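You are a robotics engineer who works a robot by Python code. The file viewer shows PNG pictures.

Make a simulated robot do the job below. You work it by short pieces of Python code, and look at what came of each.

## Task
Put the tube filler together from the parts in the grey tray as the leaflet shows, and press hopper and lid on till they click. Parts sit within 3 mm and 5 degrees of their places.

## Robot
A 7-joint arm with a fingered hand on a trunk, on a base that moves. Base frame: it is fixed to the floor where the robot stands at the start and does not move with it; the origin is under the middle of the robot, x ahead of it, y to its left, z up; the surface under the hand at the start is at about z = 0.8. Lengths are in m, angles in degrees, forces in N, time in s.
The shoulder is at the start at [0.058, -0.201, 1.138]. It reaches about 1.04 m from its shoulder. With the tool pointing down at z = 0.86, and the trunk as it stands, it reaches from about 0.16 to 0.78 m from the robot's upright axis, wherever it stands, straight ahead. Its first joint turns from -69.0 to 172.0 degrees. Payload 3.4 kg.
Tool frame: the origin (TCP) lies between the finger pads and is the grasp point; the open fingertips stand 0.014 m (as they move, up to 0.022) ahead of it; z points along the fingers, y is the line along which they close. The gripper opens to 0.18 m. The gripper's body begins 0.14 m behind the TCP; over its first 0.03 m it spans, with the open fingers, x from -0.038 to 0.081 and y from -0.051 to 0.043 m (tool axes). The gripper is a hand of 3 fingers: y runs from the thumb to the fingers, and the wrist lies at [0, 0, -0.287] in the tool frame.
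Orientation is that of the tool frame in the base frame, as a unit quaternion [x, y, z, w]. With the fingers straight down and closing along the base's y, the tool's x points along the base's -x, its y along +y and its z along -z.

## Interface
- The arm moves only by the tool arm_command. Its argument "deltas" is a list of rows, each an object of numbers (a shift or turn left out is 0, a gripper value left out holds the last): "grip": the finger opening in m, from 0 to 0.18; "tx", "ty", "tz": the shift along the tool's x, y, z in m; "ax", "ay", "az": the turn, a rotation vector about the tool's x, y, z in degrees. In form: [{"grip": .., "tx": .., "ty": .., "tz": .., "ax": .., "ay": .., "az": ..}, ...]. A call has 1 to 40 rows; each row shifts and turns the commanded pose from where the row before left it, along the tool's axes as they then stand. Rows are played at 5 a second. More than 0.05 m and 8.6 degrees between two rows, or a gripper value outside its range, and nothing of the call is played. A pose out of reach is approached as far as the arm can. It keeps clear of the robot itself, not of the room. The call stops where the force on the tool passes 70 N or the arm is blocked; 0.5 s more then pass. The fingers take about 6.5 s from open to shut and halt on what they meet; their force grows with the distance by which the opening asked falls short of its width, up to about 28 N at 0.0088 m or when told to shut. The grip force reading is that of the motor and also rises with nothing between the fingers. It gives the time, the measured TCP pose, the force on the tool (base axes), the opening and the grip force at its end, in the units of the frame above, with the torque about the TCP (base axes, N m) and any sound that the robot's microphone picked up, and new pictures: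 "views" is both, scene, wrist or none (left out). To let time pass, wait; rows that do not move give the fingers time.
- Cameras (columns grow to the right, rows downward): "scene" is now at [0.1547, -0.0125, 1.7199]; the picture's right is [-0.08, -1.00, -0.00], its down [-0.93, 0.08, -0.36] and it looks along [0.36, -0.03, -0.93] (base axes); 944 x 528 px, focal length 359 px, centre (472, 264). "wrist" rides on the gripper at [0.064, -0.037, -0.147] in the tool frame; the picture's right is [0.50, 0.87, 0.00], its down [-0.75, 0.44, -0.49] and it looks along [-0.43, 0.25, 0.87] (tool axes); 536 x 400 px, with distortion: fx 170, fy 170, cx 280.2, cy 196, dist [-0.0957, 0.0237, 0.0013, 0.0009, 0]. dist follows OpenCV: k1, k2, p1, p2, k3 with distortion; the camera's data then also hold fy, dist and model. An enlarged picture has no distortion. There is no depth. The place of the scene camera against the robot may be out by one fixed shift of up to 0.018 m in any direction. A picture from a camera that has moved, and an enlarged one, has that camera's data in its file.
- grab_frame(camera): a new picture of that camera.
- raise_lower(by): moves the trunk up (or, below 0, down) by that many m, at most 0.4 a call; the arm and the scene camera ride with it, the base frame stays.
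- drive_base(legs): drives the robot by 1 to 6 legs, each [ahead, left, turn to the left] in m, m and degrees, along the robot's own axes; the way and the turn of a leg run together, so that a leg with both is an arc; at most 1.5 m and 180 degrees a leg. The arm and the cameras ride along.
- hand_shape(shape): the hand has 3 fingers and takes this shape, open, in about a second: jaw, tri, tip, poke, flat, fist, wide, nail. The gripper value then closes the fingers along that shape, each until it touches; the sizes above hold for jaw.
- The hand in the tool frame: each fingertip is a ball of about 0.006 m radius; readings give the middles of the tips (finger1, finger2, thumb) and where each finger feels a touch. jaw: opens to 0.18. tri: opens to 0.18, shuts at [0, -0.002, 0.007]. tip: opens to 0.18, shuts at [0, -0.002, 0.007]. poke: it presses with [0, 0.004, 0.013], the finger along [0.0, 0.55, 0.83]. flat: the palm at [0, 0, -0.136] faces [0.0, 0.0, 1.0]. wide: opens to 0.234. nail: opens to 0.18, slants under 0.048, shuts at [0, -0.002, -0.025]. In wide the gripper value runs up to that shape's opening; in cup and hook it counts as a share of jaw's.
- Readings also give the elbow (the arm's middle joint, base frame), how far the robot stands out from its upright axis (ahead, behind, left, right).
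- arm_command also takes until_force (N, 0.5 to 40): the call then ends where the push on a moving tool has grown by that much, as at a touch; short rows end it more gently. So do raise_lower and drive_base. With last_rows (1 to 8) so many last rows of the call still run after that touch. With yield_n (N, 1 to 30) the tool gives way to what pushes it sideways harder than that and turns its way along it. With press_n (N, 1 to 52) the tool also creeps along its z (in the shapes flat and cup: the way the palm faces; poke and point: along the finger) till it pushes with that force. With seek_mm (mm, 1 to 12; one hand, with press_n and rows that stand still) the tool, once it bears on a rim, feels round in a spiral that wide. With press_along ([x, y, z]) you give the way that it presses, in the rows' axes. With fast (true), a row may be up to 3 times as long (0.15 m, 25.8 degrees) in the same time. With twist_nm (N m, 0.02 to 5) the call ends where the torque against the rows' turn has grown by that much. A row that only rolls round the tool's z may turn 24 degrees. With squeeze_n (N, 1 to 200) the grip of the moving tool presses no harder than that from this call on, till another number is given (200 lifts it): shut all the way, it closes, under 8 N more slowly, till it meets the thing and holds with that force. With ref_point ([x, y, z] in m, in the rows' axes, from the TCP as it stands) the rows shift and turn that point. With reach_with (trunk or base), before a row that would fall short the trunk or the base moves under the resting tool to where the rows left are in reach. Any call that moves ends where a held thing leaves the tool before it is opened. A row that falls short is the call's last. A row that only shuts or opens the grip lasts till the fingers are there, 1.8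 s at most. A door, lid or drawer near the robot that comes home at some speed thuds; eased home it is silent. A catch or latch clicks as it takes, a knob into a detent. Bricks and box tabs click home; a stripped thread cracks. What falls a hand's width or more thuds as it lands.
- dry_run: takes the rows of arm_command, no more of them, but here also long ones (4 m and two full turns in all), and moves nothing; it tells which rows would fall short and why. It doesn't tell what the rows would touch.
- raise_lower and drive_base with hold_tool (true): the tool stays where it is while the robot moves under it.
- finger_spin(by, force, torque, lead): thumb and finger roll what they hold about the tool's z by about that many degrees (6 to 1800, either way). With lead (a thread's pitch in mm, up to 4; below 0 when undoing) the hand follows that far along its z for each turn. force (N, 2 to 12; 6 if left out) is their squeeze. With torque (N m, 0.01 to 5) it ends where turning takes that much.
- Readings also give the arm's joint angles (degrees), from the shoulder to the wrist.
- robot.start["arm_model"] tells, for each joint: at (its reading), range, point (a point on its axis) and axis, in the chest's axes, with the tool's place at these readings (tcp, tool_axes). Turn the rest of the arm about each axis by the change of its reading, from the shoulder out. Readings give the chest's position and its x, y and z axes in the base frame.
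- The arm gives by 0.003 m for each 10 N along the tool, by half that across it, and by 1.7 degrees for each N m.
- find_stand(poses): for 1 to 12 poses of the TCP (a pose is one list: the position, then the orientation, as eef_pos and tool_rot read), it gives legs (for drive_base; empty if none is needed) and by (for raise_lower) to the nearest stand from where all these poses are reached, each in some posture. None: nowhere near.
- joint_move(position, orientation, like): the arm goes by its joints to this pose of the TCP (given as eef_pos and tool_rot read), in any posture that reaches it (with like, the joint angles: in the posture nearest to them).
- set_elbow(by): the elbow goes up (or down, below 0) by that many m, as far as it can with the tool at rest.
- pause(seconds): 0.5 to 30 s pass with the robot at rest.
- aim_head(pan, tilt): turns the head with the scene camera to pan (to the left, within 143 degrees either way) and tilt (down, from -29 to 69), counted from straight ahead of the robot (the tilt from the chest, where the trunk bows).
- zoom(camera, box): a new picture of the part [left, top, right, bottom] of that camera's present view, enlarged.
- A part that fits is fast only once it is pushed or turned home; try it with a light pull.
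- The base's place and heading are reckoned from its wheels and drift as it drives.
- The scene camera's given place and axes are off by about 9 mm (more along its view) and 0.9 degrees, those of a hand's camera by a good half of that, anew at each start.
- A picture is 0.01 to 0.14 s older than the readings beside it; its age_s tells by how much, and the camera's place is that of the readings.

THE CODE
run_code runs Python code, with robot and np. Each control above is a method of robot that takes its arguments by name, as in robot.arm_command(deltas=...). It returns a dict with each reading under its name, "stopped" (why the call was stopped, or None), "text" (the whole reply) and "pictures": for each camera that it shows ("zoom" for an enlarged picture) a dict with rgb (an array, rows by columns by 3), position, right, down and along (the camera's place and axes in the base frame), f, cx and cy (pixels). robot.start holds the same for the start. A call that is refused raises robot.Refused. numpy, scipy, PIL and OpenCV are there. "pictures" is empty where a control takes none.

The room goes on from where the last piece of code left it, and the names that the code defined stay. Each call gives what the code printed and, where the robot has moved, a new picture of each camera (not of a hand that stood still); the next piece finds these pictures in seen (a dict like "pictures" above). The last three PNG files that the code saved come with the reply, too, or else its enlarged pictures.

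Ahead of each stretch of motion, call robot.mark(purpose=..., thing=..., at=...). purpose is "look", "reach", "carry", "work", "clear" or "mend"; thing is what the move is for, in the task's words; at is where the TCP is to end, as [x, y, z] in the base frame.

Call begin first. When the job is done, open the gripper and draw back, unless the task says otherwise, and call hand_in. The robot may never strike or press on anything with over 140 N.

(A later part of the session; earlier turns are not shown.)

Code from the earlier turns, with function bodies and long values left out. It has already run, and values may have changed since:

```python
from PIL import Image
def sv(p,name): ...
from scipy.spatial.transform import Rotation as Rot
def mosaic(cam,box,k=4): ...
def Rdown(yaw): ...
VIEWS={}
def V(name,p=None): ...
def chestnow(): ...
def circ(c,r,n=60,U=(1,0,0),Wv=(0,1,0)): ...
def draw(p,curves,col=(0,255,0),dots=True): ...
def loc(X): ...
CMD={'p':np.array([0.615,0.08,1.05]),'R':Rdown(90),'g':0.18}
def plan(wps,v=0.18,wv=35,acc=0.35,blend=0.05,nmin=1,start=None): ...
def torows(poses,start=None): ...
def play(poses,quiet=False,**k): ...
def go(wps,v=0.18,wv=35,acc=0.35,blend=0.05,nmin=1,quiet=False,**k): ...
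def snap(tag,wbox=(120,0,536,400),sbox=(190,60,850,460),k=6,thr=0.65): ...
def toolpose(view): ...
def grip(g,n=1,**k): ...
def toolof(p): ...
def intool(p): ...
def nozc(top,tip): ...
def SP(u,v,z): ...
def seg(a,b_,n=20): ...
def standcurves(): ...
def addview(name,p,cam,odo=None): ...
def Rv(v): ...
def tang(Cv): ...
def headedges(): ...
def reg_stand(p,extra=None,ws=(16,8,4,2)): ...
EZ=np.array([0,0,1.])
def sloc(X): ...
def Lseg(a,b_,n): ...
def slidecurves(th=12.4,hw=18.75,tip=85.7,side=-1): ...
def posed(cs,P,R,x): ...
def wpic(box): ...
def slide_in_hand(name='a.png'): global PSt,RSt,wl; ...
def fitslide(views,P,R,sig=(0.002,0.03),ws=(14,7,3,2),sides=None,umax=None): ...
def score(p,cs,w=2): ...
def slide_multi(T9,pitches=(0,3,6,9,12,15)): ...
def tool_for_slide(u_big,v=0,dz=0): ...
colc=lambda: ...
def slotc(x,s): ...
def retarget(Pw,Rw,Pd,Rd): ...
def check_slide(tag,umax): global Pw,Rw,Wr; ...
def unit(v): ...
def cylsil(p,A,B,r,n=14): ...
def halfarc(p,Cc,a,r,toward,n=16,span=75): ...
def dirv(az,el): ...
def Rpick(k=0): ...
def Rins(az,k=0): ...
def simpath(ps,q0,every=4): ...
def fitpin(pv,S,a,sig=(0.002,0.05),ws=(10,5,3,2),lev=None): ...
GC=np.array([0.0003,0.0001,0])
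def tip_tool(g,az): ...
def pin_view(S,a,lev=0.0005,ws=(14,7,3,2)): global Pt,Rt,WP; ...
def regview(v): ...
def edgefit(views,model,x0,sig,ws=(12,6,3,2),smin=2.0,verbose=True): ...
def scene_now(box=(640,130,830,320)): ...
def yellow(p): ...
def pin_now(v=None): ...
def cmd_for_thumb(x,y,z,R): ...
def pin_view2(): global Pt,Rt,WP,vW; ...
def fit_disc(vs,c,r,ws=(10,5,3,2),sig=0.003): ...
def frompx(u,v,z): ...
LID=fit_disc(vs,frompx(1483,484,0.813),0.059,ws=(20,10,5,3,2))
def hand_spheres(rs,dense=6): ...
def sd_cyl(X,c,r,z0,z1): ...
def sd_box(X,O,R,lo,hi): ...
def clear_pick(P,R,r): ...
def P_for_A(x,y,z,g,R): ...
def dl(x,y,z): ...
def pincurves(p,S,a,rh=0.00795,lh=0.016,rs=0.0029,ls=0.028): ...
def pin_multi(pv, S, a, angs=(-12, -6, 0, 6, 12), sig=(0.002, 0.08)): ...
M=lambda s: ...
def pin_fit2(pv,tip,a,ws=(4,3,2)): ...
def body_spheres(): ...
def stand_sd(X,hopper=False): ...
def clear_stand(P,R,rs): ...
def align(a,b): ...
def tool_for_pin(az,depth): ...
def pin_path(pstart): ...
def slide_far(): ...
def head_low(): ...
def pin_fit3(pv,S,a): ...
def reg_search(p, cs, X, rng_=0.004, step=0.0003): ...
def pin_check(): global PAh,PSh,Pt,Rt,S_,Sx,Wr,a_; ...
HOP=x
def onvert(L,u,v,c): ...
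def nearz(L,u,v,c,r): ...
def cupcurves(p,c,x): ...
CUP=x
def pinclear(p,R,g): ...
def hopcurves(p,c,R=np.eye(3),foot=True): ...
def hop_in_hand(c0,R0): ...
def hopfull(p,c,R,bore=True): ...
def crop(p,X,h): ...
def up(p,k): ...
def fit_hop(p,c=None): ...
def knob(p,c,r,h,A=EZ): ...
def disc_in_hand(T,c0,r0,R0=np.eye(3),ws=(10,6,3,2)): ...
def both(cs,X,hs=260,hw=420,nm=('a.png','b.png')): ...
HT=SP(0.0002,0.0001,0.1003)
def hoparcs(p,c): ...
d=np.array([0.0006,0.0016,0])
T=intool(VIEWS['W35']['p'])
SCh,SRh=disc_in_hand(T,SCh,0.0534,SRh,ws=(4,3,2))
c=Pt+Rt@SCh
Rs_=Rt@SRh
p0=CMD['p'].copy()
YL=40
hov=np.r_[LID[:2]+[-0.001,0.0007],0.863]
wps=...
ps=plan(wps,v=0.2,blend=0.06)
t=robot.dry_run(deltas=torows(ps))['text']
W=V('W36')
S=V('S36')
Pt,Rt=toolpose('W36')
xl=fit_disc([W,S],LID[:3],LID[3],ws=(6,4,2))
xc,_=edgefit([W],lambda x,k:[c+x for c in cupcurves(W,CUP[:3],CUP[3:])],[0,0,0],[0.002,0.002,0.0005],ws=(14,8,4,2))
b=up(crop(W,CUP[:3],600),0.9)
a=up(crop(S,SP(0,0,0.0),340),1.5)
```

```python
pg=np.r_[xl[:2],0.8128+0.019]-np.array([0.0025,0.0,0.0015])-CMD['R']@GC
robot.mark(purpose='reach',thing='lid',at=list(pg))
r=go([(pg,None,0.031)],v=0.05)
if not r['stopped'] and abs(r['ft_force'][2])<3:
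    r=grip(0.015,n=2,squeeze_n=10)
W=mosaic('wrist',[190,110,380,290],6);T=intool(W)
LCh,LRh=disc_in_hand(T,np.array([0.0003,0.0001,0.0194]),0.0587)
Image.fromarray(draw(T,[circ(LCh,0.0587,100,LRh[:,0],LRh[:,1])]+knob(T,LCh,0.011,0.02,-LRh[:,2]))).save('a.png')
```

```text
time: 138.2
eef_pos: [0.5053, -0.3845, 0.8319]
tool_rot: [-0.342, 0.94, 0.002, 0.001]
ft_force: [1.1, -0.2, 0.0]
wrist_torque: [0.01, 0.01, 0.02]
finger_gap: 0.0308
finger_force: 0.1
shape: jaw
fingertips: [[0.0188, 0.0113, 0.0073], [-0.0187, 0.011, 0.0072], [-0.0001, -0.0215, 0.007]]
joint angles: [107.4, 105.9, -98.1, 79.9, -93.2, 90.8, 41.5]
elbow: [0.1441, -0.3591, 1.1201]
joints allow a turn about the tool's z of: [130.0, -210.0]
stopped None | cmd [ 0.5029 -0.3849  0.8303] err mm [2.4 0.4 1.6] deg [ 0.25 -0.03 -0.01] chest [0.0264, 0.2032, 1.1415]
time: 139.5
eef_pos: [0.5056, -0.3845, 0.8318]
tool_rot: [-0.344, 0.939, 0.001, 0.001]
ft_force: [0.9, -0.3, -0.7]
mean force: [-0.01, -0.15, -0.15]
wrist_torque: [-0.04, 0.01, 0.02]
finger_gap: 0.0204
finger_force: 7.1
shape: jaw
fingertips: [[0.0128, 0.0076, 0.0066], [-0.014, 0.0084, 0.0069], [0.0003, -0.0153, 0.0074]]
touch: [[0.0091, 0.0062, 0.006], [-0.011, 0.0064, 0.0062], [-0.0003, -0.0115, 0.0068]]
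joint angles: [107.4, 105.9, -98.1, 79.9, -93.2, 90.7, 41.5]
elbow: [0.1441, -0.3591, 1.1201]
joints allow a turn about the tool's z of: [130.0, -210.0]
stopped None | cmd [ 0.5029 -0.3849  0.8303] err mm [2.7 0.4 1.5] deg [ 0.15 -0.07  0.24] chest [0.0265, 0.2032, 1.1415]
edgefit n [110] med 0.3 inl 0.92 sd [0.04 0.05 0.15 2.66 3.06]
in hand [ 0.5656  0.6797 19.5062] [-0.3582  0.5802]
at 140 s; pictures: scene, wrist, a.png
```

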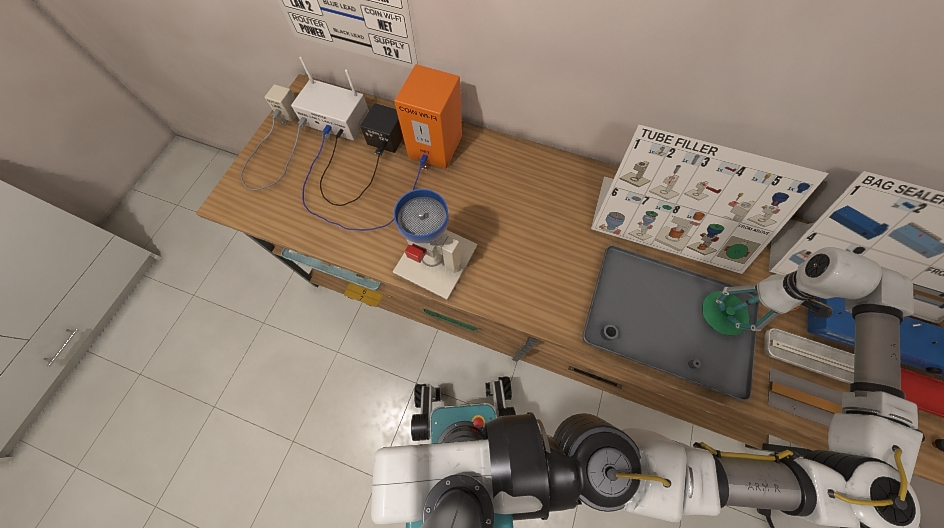

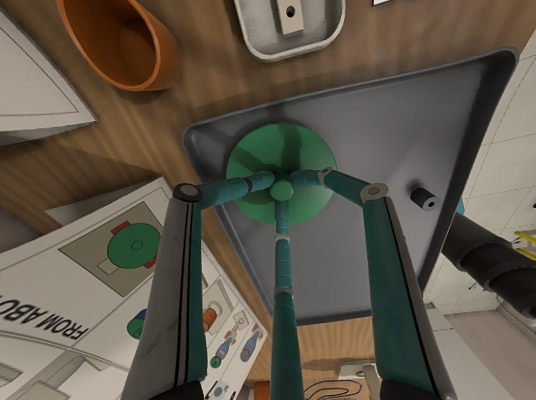

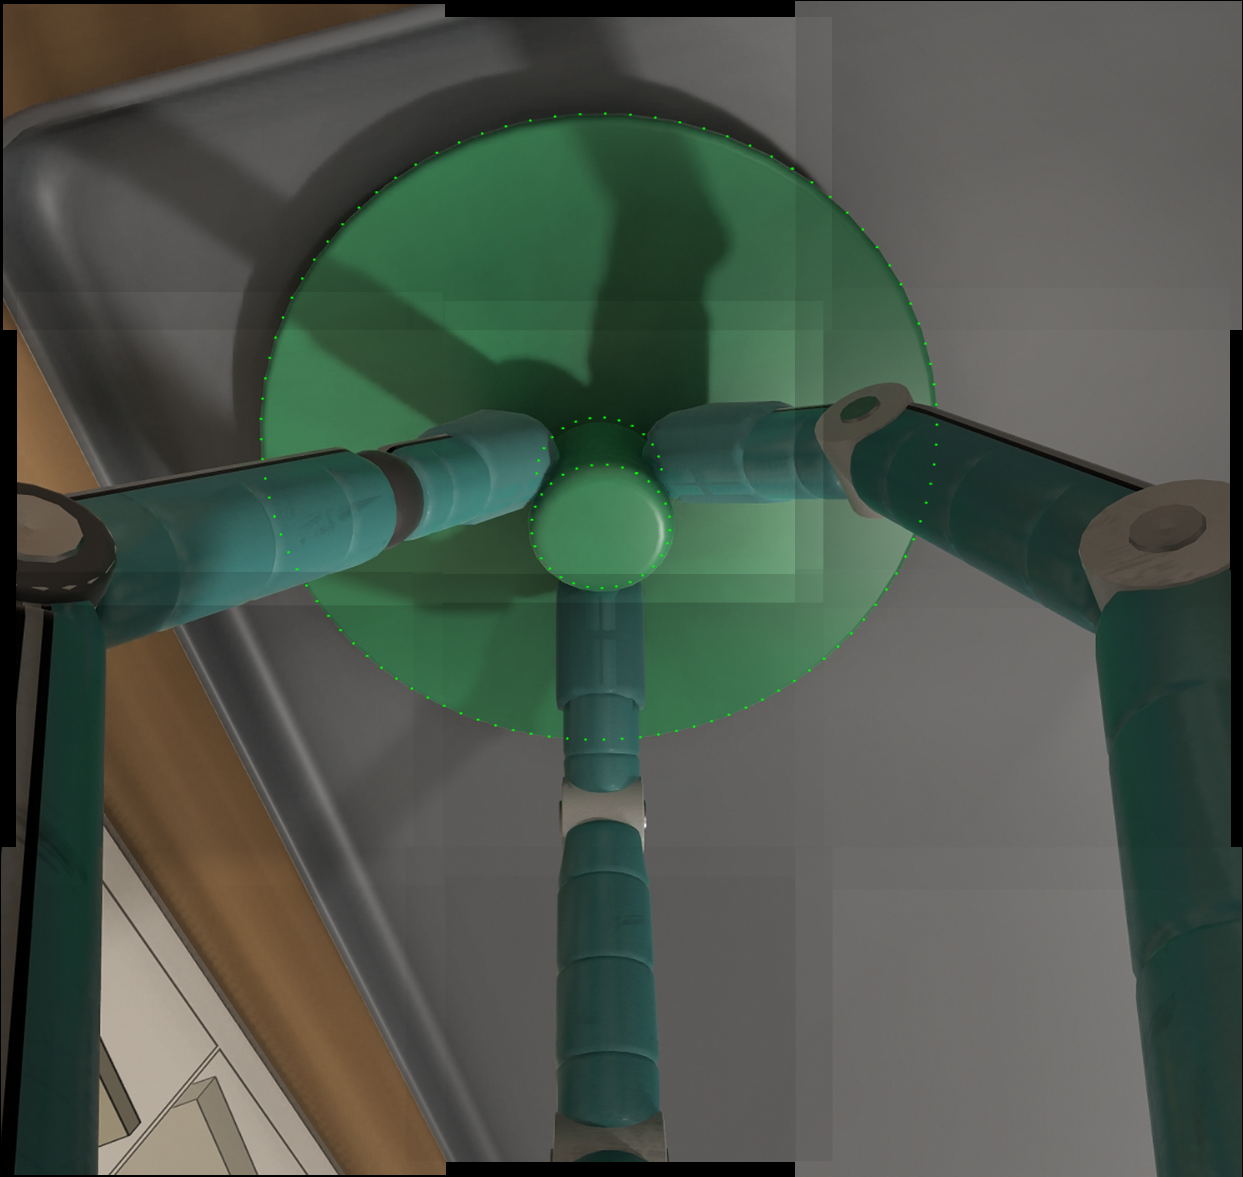

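```python
p0=CMD['p'].copy();cp,cR=chestnow()
Rh_=Rdown(117);hov=HT+[0,0,0.008+0.010]-Rh_@LCh+[0.0003,0.0008,-0.001]
wps=[(p0+[0,0,0.075],None,None),(np.array([0.53,-0.02,0.98]),Rdown(72),None),(np.array([0.50,0.25,1.114]),Rdown(104),None),(np.r_[hov[:2],1.116],Rh_,None),(hov,None,None)]
ps=plan(wps,v=0.18,blend=0.06);t=robot.dry_run(deltas=torows(ps))['text'];print(len(ps),t,hov)
if t.startswith('every row'):
    robot.mark(purpose='carry',thing='lid',at=list(hov))
    r=play(ps)
    snap('37');regview('S37');S=V('S37');T=intool(VIEWS['W37']['p'])
    LCh,LRh=disc_in_hand(T,LCh,0.0587,LRh)
    Pt,Rt=toolpose('W37');c=Pt+Rt@LCh;Rs_=Rt@LRh;print(loc(c),np.degrees(Rs_[:2,2]))
    W=V('W37')
    both(lambda p:[circ(c,0.0587,100,Rs_[:,0],Rs_[:,1])]+knob(p,c,0.011,0.02,-Rs_[:,2])+hoparcs(p,HT),SP(0,0,0.09))
```

```text
29 every row is in reach
fingertips at the last pose, as now bent (base frame): [[0.483, 0.39, 1.088], [0.471, 0.414, 1.088], [0.498, 0.412, 1.088]] [0.4834 0.4051 1.0924]
time: 146.6
eef_pos: [0.4855, 0.4038, 1.095]
tool_rot: [0.854, -0.521, -0.003, -0.002]
ft_force: [-1.5, 0.0, -0.4]
wrist_torque: [-0.01, -0.01, -0.01]
finger_gap: 0.0216
finger_force: 6.9
shape: jaw
fingertips: [[0.0128, 0.0076, 0.0066], [-0.0135, 0.0086, 0.0057], [0.0002, -0.0151, 0.0058]]
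touch: [[0.0094, 0.0057, 0.0057], [-0.0114, 0.0063, 0.0061], [-0.0001, -0.0108, 0.0065]]
joint angles: [124.3, 15.7, -93.3, 75.3, -65.8, 100.1, 51.4]
elbow: [0.4442, 0.0549, 1.3061]
joints allow a turn about the tool's z of: [140.0, -220.0]
stopped None | cmd [0.4834 0.4051 1.0924] err mm [ 2.1 -1.3  2.6] deg [0.37 0.17 0.23] chest [0.0268, 0.2092, 1.1403]
W 1
S 46
reg S37 46 [ 0.    0.03 -0.   -0.   -0.01 -0.  ] 0.04
edgefit n [115] med 0.2 inl 0.99 sd [0.04 0.04 0.12 2.42 2.52]
in hand [ 0.3985  0.4918 19.0151] [-0.7769 -0.0752]
[  1.6   0.8 119.6] [-0.4062  1.0197]
at 147 s; pictures: scene, wrist, a.png, b.png
```

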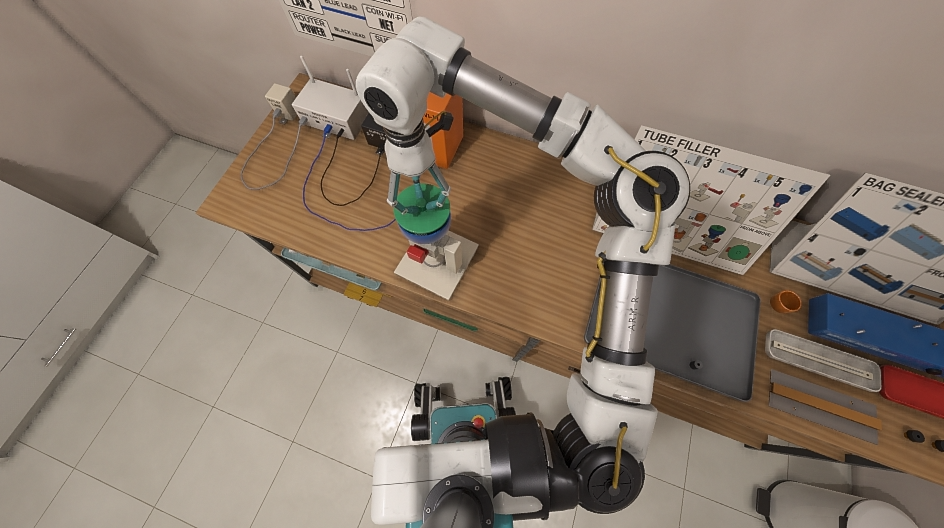

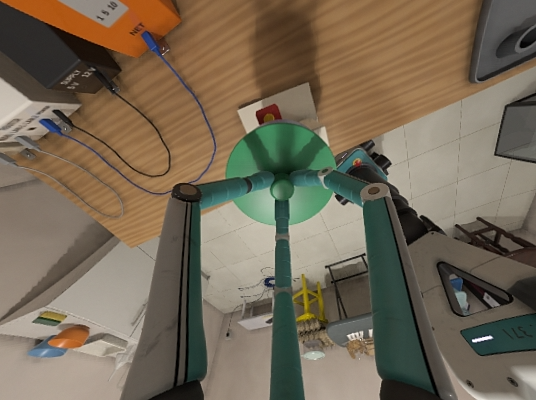

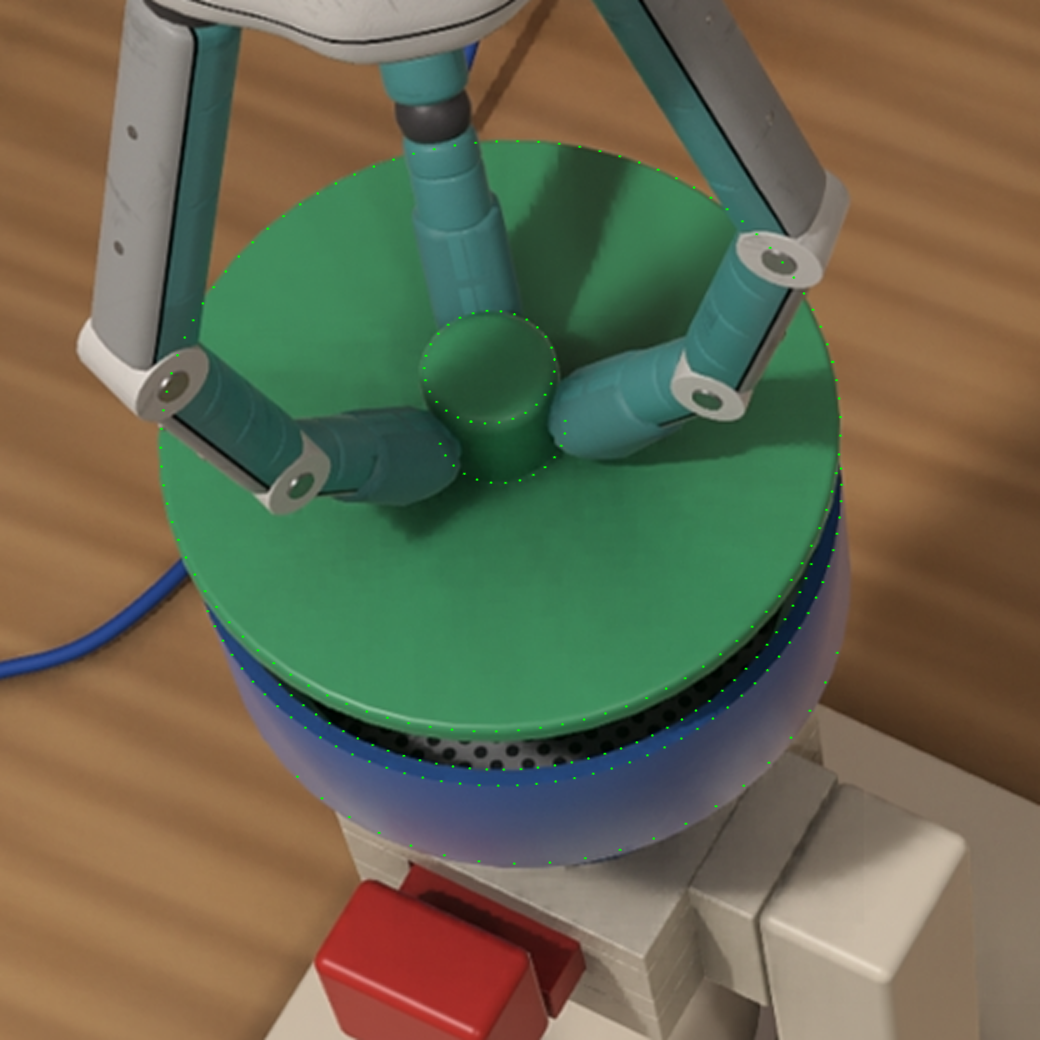

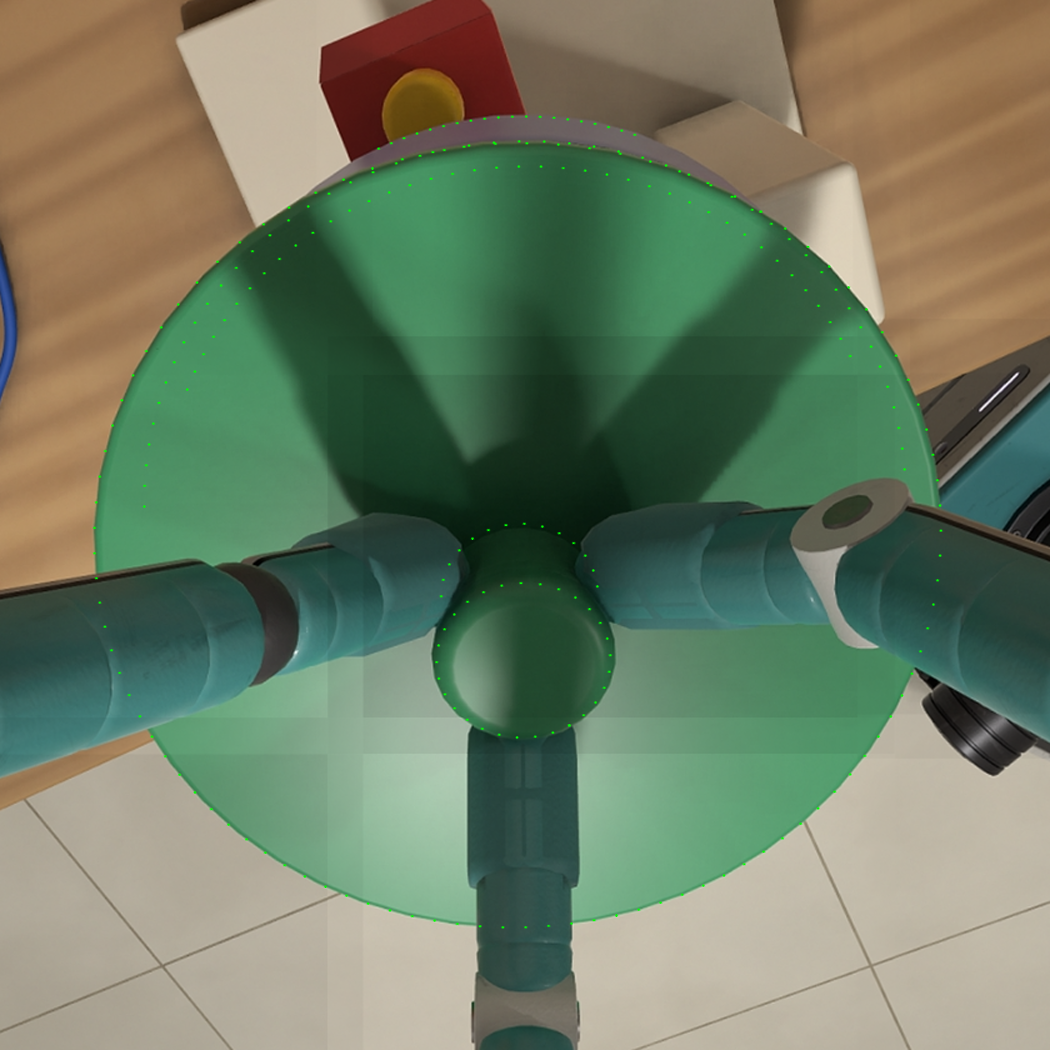

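```python
p1=np.array([0.4824,0.4047,CMD['p'][2]-0.006])
robot.mark(purpose='carry',thing='lid',at=[0.4824,0.4047,1.077])
r=go([(p1,None,None)],v=0.02,nmin=2)
snap('38');regview('S38');S=V('S38');T=intool(VIEWS['W38']['p'])
LCh,LRh=disc_in_hand(T,LCh,0.0587,LRh,ws=(4,3,2))
Pt,Rt=toolpose('W38');c=Pt+Rt@LCh;Rs_=Rt@LRh;print(loc(c),np.degrees(Rs_[:2,2]))
W=V('W38')
xs_,_=edgefit([S],lambda x,k:[halfarc(S,HT+x,EZ,HOP[3],True,40,55),halfarc(S,HT+x-EZ*0.0322,EZ,HOP[3],True,40,60)],[0,0,0],[0.0005,0.0005,0.0003],ws=(3,2))
xv,_=edgefit([S],lambda x,k:[halfarc(S,c+x,-Rs_[:,2],0.0587,False,80,105)],[0,0,0],[0.002,0.002,0.0005],ws=(3,2))
print((c-HT)*1000,(c+xv-HT-xs_)*1000)
both(lambda p:[circ(c,0.0587,100,Rs_[:,0],Rs_[:,1])]+knob(p,c,0.011,0.02,-Rs_[:,2])+hoparcs(p,HT),SP(0,0,0.09))
```

```text
time: 147.3
eef_pos: [0.4846, 0.4046, 1.0892]
tool_rot: [0.854, -0.521, -0.003, -0.002]
ft_force: [-0.8, 0.0, -0.1]
wrist_torque: [-0.01, 0.03, -0.02]
finger_gap: 0.0216
finger_force: 7.5
shape: jaw
fingertips: [[0.0128, 0.0076, 0.0066], [-0.0135, 0.0086, 0.0057], [0.0002, -0.0151, 0.0058]]
touch: [[0.0092, 0.0059, 0.0059], [-0.011, 0.0057, 0.0057], [0.0002, -0.011, 0.0065]]
joint angles: [123.9, 15.9, -93.4, 75.9, -66.1, 99.6, 51.7]
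elbow: [0.449, 0.0539, 1.304]
joints allow a turn about the tool's z of: [140.0, -220.0]
stopped None | cmd [0.4824 0.4047 1.0864] err mm [ 2.2 -0.1  2.8] deg [0.37 0.17 0.23] chest [0.0269, 0.2092, 1.1403]
W 1
S 47
reg S38 47 [-0.02  0.05  0.01 -0.   -0.   -0.  ] 0.04
edgefit n [114] med 0.2 inl 0.98 sd [0.04 0.04 0.12 2.43 2.52]
in hand [ 0.4004  0.4882 19.0653] [-0.8436 -0.0613]
[  0.9   0.9 113.6] [-0.416   1.1369]
edgefit n [73] med 0.45 inl 0.56 sd [0.16 0.14 0.29]
edgefit n [57] med 0.17 inl 0.96 sd [0.31 0.17 0.46]
[ 0.8827  0.5812 13.3257] [ 1.5322  0.569  13.5291]
at 147 s; pictures: scene, wrist, a.png, b.png
```

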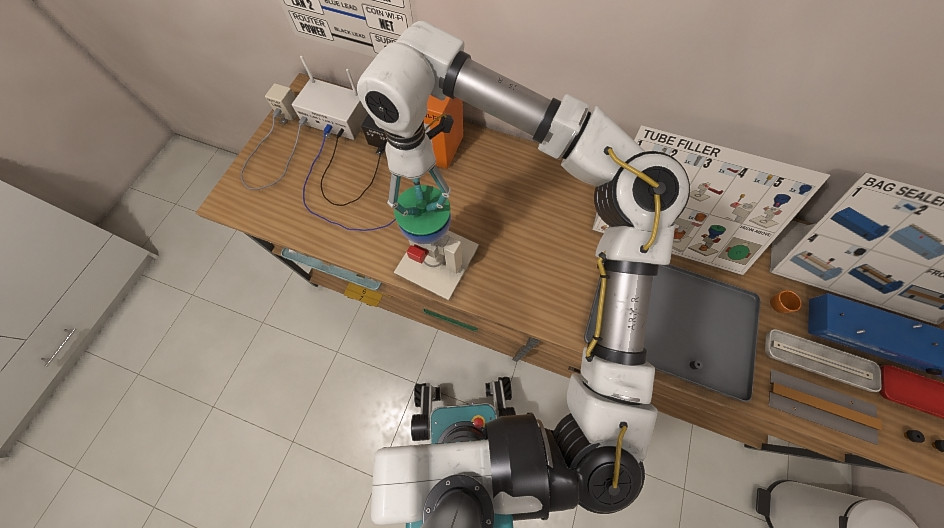

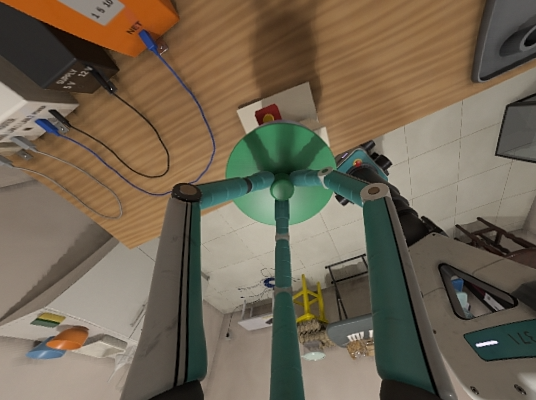

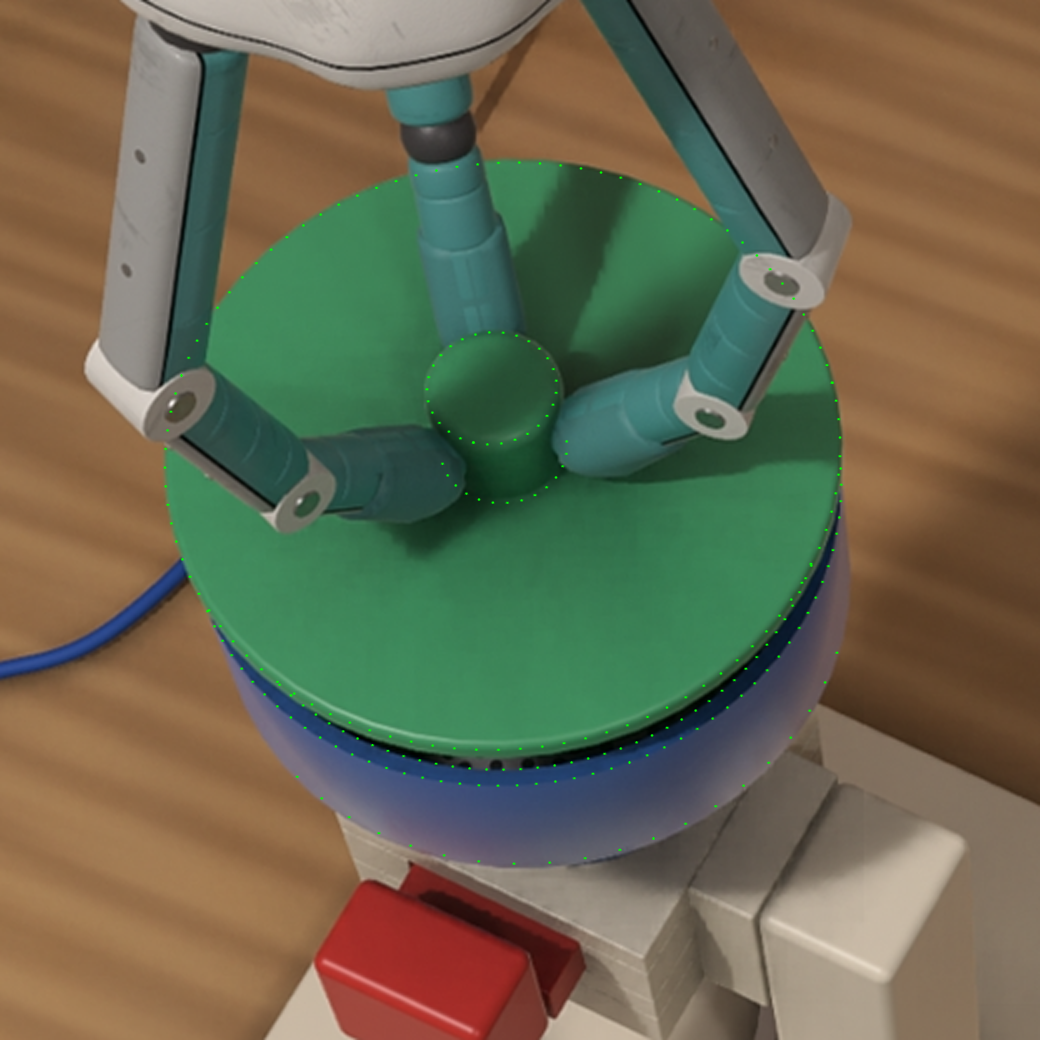

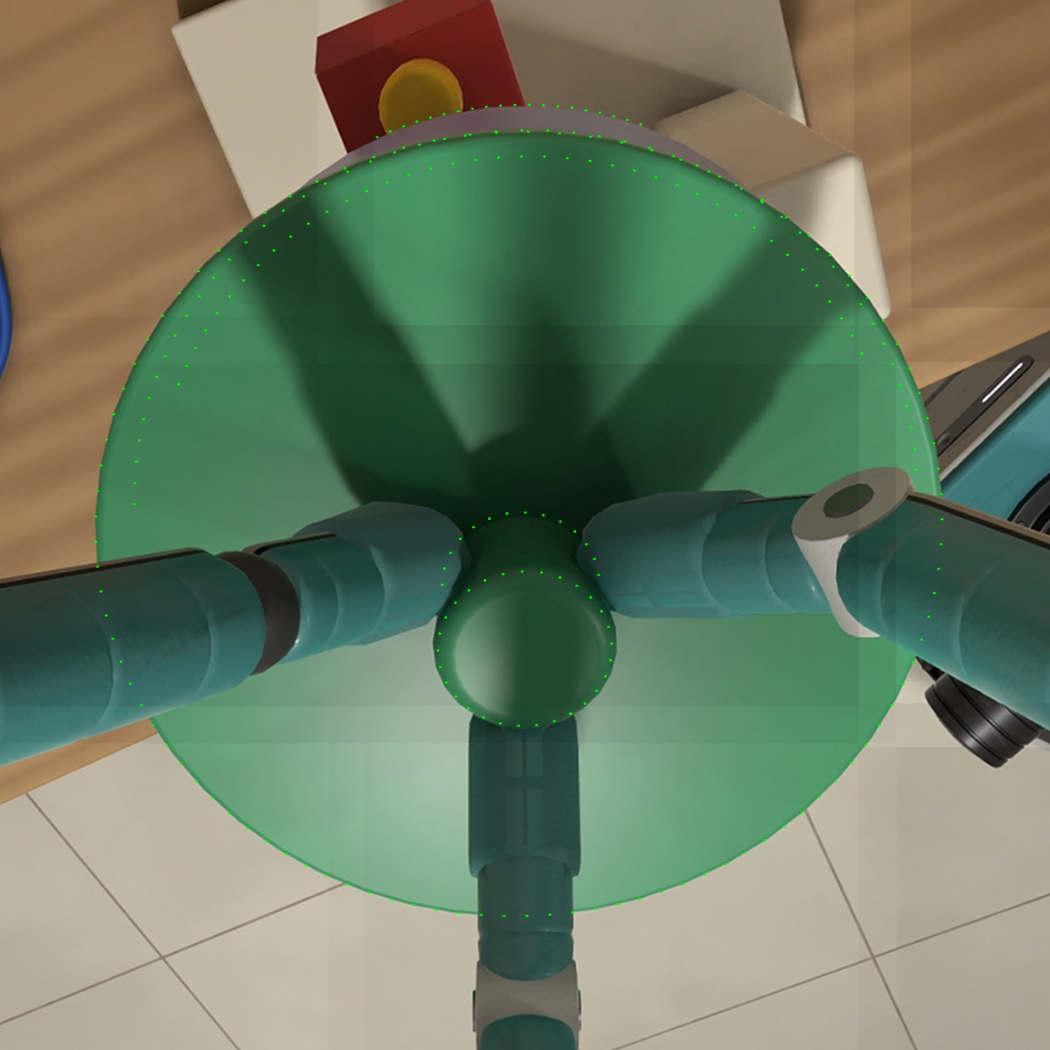

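```python
p0=CMD['p'].copy();d=np.array([-0.0011,-0.0006,0])
robot.mark(purpose='work',thing='lid',at=list(p0+d-[0,0,0.0135]))
r=go([(p0+d-[0,0,0.0015],None,None),(p0+d-[0,0,0.0135],None,None)],v=0.012,blend=0.001,until_force=14)
snap('39');regview('S39');S=V('S39');T=intool(VIEWS['W39']['p'])
LCh,LRh=disc_in_hand(T,LCh,0.0587,LRh,ws=(8,4,3,2))
Pt,Rt=toolpose('W39');c=Pt+Rt@LCh;Rs_=Rt@LRh;print(loc(c),np.degrees(Rs_[:2,2]))
W=V('W39')
both(lambda p:[circ(c,0.0587,100,Rs_[:,0],Rs_[:,1])]+knob(p,c,0.011,0.02,-Rs_[:,2])+hoparcs(p,HT),SP(0,0,0.09))
```

```text
time: 149.1
eef_pos: [0.4815, 0.4056, 1.0781]
tool_rot: [0.854, -0.521, -0.001, 0.0]
ft_force: [1.1, -1.9, 7.0]
wrist_torque: [0.01, 0.01, -0.01]
finger_gap: 0.0222
finger_force: 10.0
shape: jaw
fingertips: [[0.0129, 0.0071, 0.0058], [-0.0134, 0.0068, 0.0068], [-0.0001, -0.0149, 0.007]]
touch: [[0.0085, 0.0063, 0.0061], [-0.0115, 0.0059, 0.0063], [-0.0001, -0.011, 0.0062]]
joint angles: [123.2, 15.8, -93.7, 77.0, -66.8, 98.8, 52.6]
elbow: [0.4489, 0.0586, 1.2986]
joints allow a turn about the tool's z of: [140.0, -220.0]
stopped None | cmd [0.4813 0.4041 1.0729] err mm [0.2 1.5 5.2] deg [0.06 0.1  0.23] chest [0.0269, 0.2086, 1.1392]
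W 1
S 47
reg S39 47 [ 0.01  0.02 -0.03 -0.   -0.    0.  ] 0.04
edgefit n [115] med 0.2 inl 0.98 sd [0.04 0.04 0.12 2.38 2.45]
in hand [ 0.7725  0.1401 17.6521] [-0.0975  0.3838]
[  0.4   0.8 106.5] [-0.2513  0.0751]
at 149 s; pictures: scene, wrist, a.png, b.png
```

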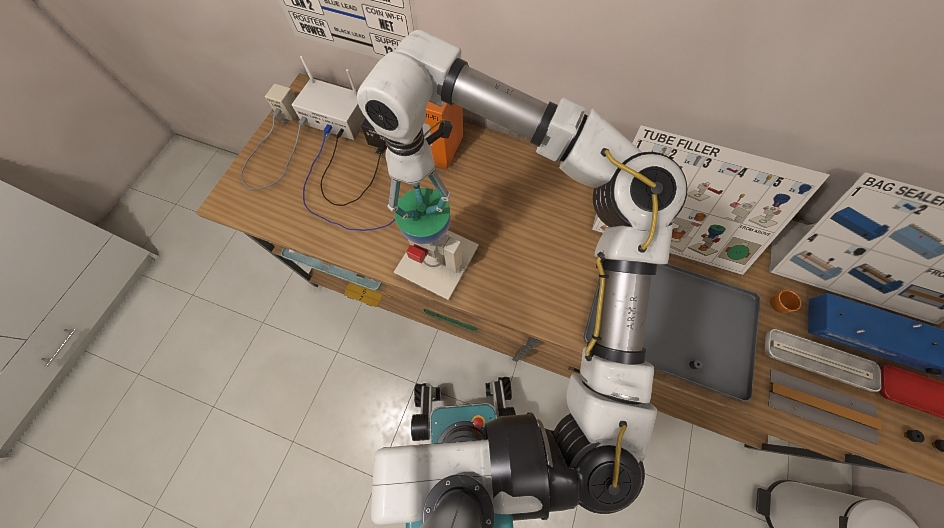

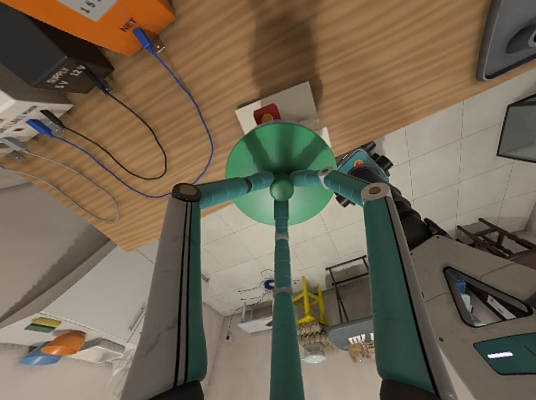

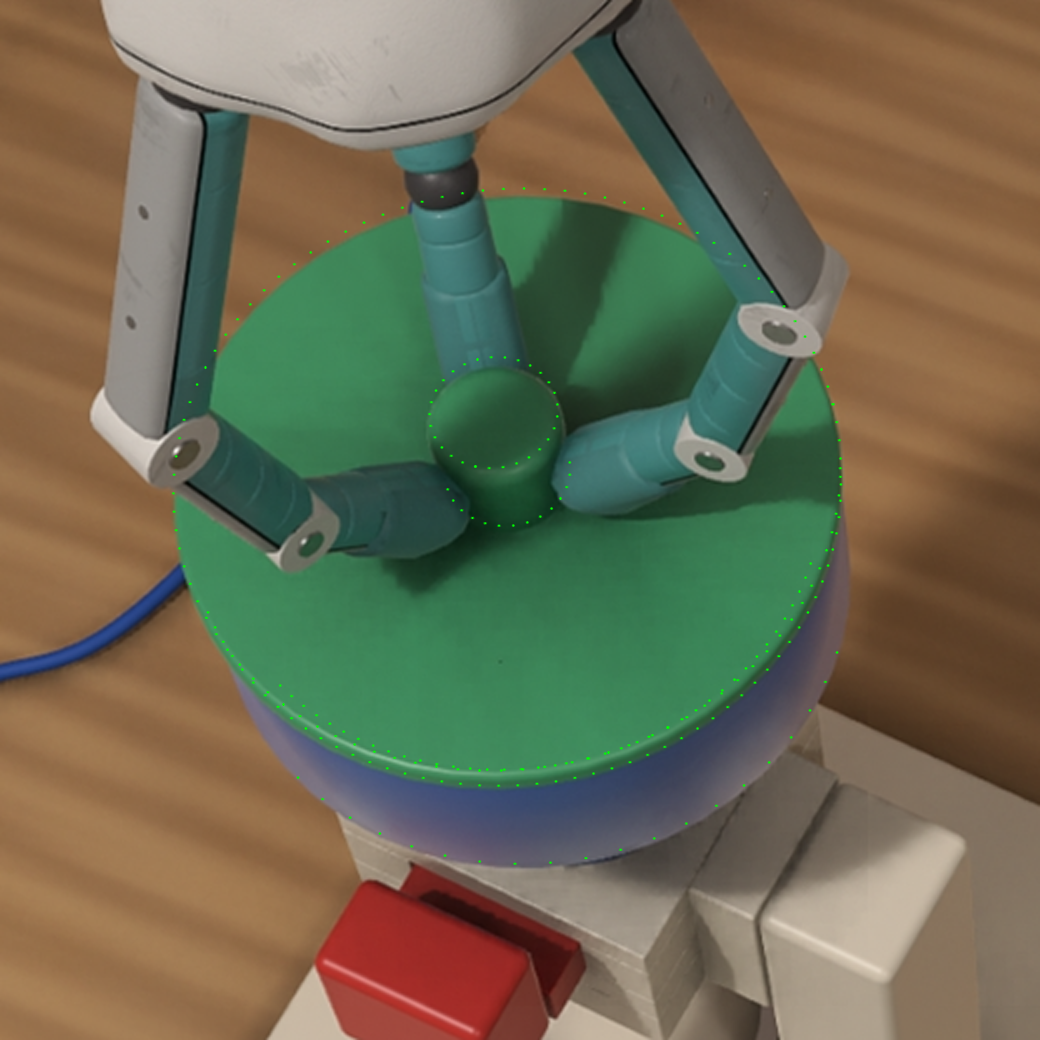

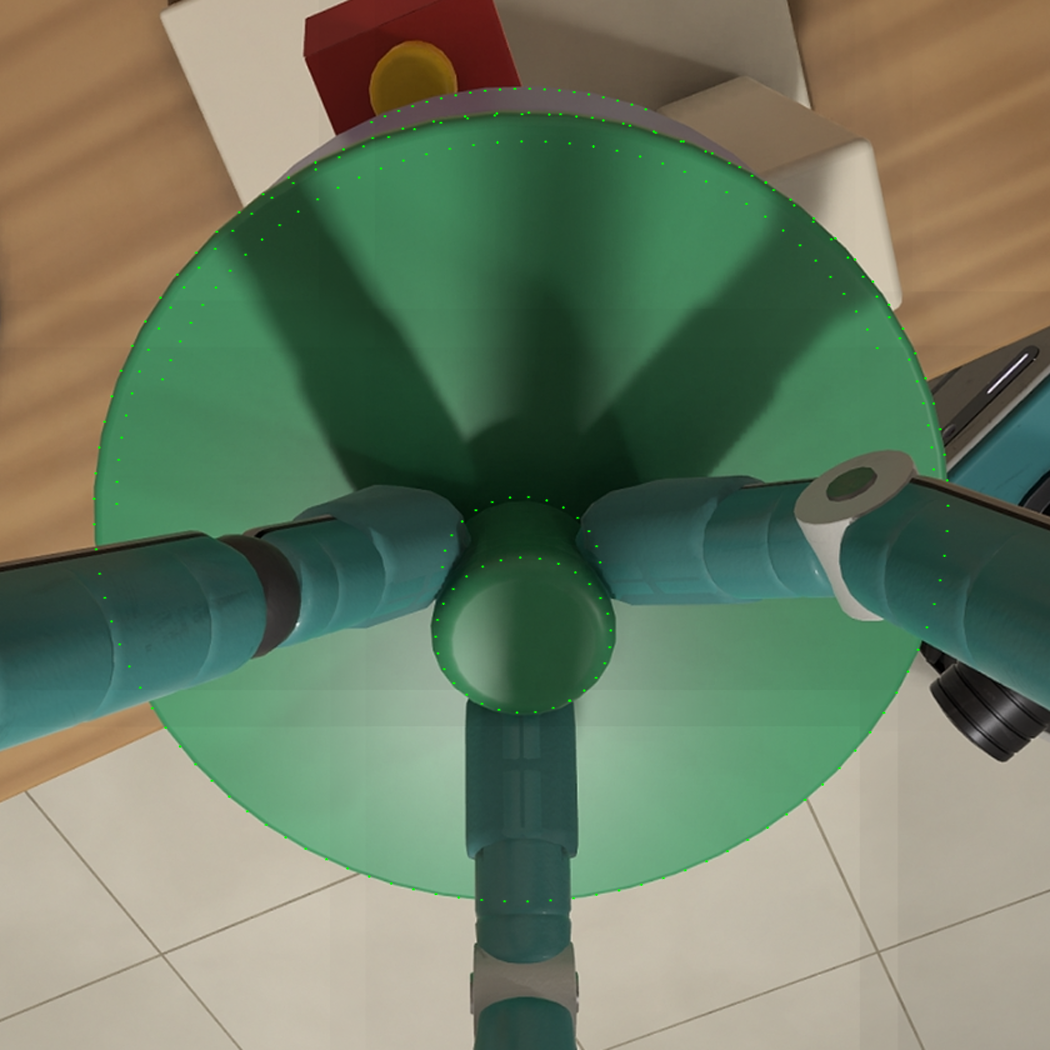

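```python
p0=CMD['p'].copy();d=np.array([0.0002,-0.0003,-0.004])
robot.mark(purpose='work',thing='lid',at=list(p0+d))
r=go([(p0+d,None,None)],v=0.008,until_force=14)
```

```text
time: 150.0
eef_pos: [0.4818, 0.4041, 1.0781]
tool_rot: [0.854, -0.521, 0.0, -0.001]
ft_force: [1.8, 0.5, 12.2]
wrist_torque: [0.0, 0.0, -0.02]
finger_gap: 0.022
finger_force: 10.0
shape: jaw
fingertips: [[0.0129, 0.0071, 0.0058], [-0.0134, 0.0068, 0.0068], [-0.0001, -0.0149, 0.007]]
touch: [[0.0085, 0.0053, 0.0056], [-0.011, 0.005, 0.0057], [0.0004, -0.0111, 0.0057]]
joint angles: [123.1, 16.0, -93.7, 77.1, -66.8, 98.6, 52.5]
elbow: [0.4506, 0.0557, 1.2998]
joints allow a turn about the tool's z of: [140.0, -220.0]
stopped None | cmd [0.4815 0.4038 1.0689] err mm [0.3 0.3 9.2] deg [ 0.1  -0.06  0.23] chest [0.0265, 0.2079, 1.1409]
at 150 s; pictures: scene, wrist
```

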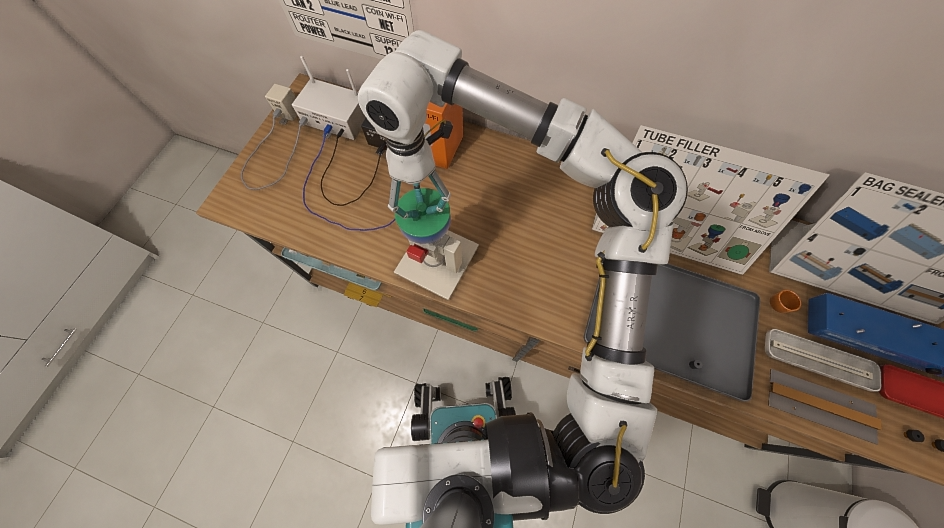

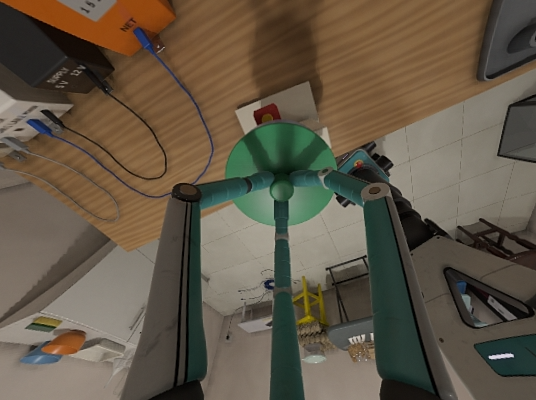

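```python
def lidcheck(tag):
    global S,W,LCh,LRh
    snap(tag);regview('S'+tag);S=V('S'+tag);T=intool(VIEWS['W'+tag]['p']);W=V('W'+tag)
    LCh,LRh=disc_in_hand(T,LCh,0.0587,LRh,ws=(8,4,3,2))
    Pt,Rt=toolpose('W'+tag);c=Pt+Rt@LCh;Rs_=Rt@LRh;print(loc(c),np.degrees(Rs_[:2,2]))
    c=HT+[0,0,0.004]
    xv,_=edgefit([S],lambda x,k:[halfarc(S,c+x,EZ,0.0587,False,80,105)],[0,0,0],[0.0003,0.0003,0.003],ws=(5,3,2));print('lid',loc(c+xv))
    xs_,_=edgefit([S],lambda x,k:[halfarc(S,HT+x-EZ*0.0322,EZ,HOP[3],True,40,60)],[0,0,0],[0.001,0.001,0.0003],ws=(3,2));print('hop',xs_*1000)
    sv(up(crop(S,SP(0,0,0.085),200),2.6),'a.png')
lidcheck('40')
```

```text
W 1
S 47
reg S40 47 [ 0.03  0.03  0.02 -0.   -0.01  0.  ] 0.05
edgefit n [114] med 0.19 inl 0.99 sd [0.04 0.04 0.12 2.34 2.45]
in hand [ 0.6235  0.1489 17.2071] [-0.0564  0.4796]
[ -0.2   0.9 105.2] [-0.4006  0.0924]
edgefit n [53] med 0.16 inl 0.96 sd [0.26 0.15 0.43]
lid [ -0.2   0.4 104.6]
edgefit n [38] med 0.16 inl 0.97 sd [0.16 0.15 0.3 ]
hop [-0.6865 -0.3732 -0.0357]
at 150 s; pictures: a.png
```

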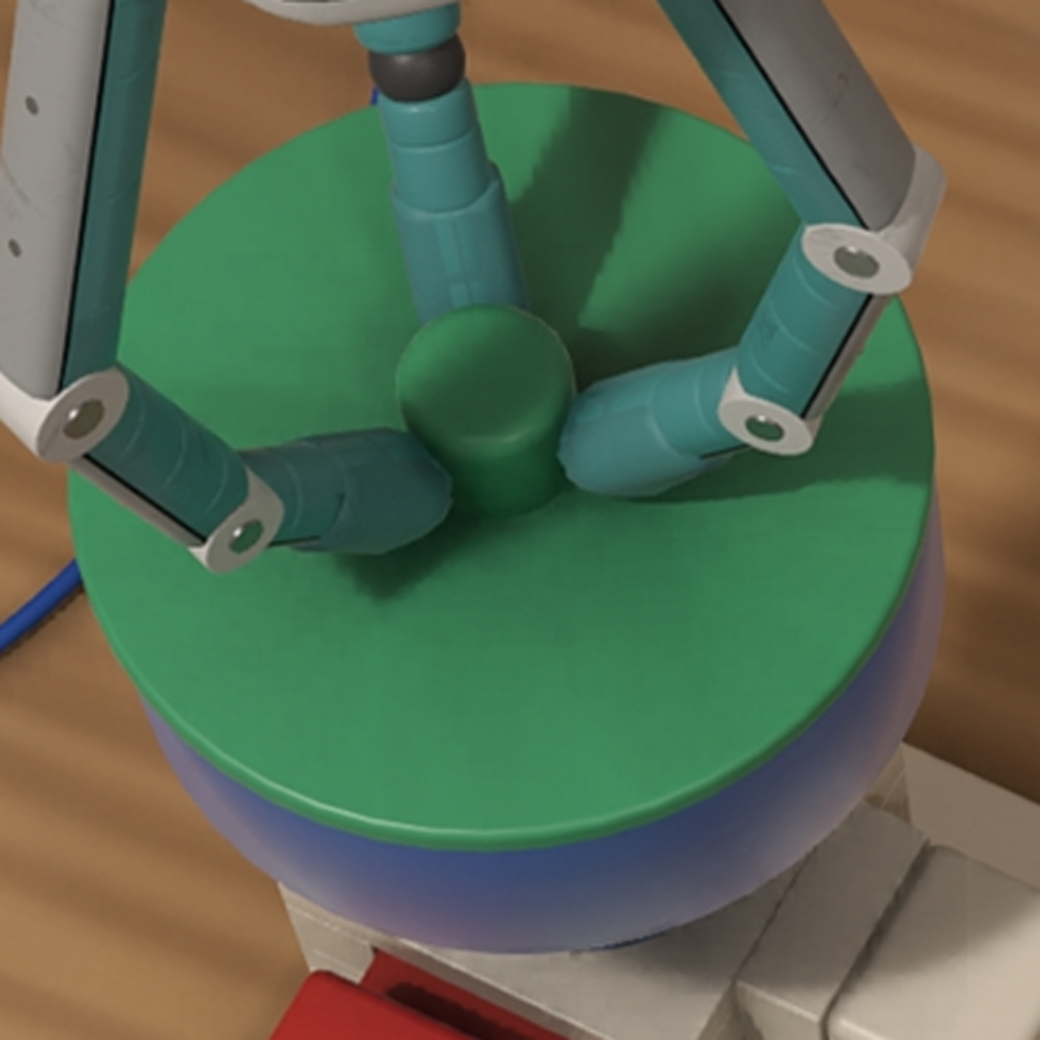

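```python
p0=CMD['p'].copy();d=np.array([0.0005,0.0001,-0.006])
robot.mark(purpose='work',thing='lid',at=list(p0+d))
r=go([(p0+d,None,None)],v=0.008,until_force=14)
```

```text
time: 151.3
eef_pos: [0.4822, 0.4049, 1.0759]
tool_rot: [0.852, -0.523, -0.001, -0.003]
ft_force: [3.1, -0.9, 19.0]
wrist_torque: [0.0, -0.01, -0.03]
finger_gap: 0.0228
finger_force: 10.0
shape: jaw
fingertips: [[0.0129, 0.0071, 0.0058], [-0.0134, 0.0068, 0.0068], [-0.0004, -0.0144, 0.0061]]
touch: [[0.0102, 0.0059, 0.0057], [-0.0099, 0.0054, 0.0048], [0.0002, -0.0107, 0.006]]
joint angles: [122.9, 16.1, -93.8, 77.3, -67.0, 98.3, 52.6]
elbow: [0.451, 0.0539, 1.2986]
joints allow a turn about the tool's z of: [140.0, -220.0]
heard: snap
stopped None | cmd [0.482  0.4039 1.0629] err mm [ 0.2  1.  13. ] deg [ 0.35 -0.08 -0.09] chest [0.0252, 0.2073, 1.1386]
at 151 s; pictures: scene, wrist
```

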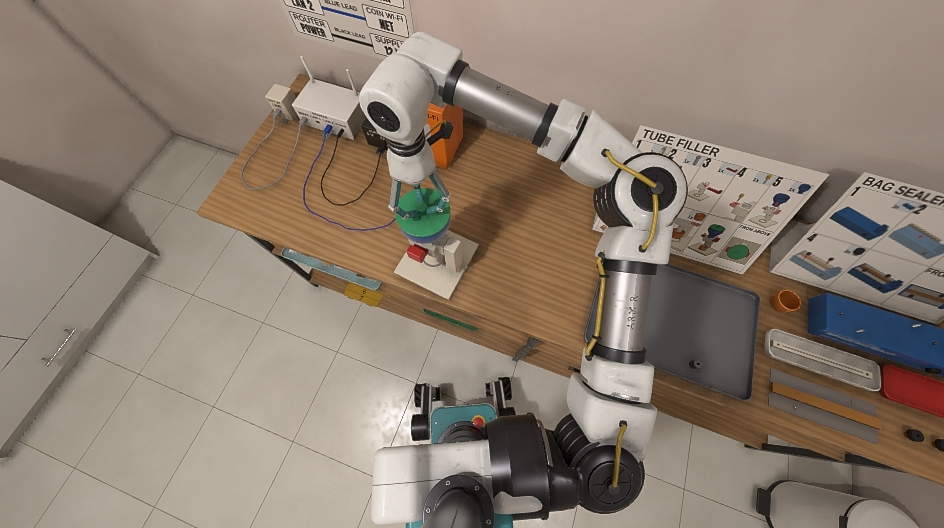

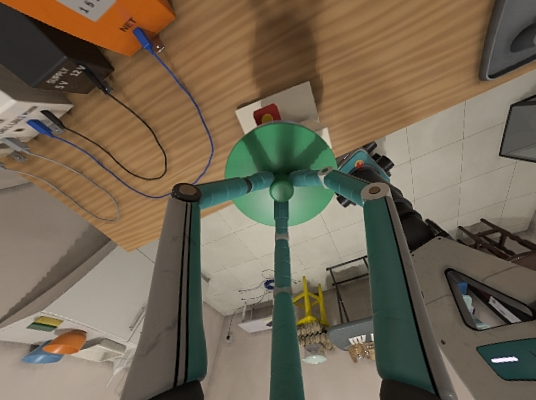

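```python
p1=np.array([0.4822,0.4042,1.0785])
robot.mark(purpose='work',thing='lid',at=list(p1))
r=go([(p1,None,None)],v=0.02)
lidcheck('41')
```

```text
time: 152.7
eef_pos: [0.4841, 0.4032, 1.0782]
tool_rot: [0.853, -0.521, 0.0, 0.002]
ft_force: [0.4, -1.0, -5.4]
wrist_torque: [-0.02, 0.02, 0.0]
finger_gap: 0.021
finger_force: 10.2
shape: jaw
fingertips: [[0.0128, 0.0085, 0.0073], [-0.0139, 0.0075, 0.0076], [0.0001, -0.0138, 0.0064]]
touch: [[0.0086, 0.0065, 0.0059], [-0.0114, 0.0058, 0.0061], [0.0, -0.0101, 0.0062]]
joint angles: [123.2, 15.8, -93.6, 76.7, -66.7, 99.2, 52.3]
elbow: [0.4484, 0.0564, 1.3013]
joints allow a turn about the tool's z of: [140.0, -220.0]
stopped None | cmd [0.4822 0.4042 1.0785] err mm [ 1.9 -1.  -0.3] deg [-0.2   0.12  0.17] chest [0.0274, 0.209, 1.1404]
W 1
S 48
reg S41 48 [-0.02  0.06  0.01 -0.   -0.01  0.  ] 0.05
edgefit n [115] med 0.19 inl 0.97 sd [0.04 0.04 0.12 2.36 2.47]
in hand [ 0.4446  1.0102 18.9307] [-0.251   0.0956]
[  0.6   0.7 105.4] [-0.3017  0.0648]
edgefit n [58] med 0.18 inl 0.98 sd [0.25 0.15 0.43]
lid [  0.1   0.1 103.8]
edgefit n [38] med 0.15 inl 1.0 sd [0.16 0.15 0.3 ]
hop [-0.6656 -0.3446 -0.0344]
at 153 s; pictures: scene, wrist, a.png
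```

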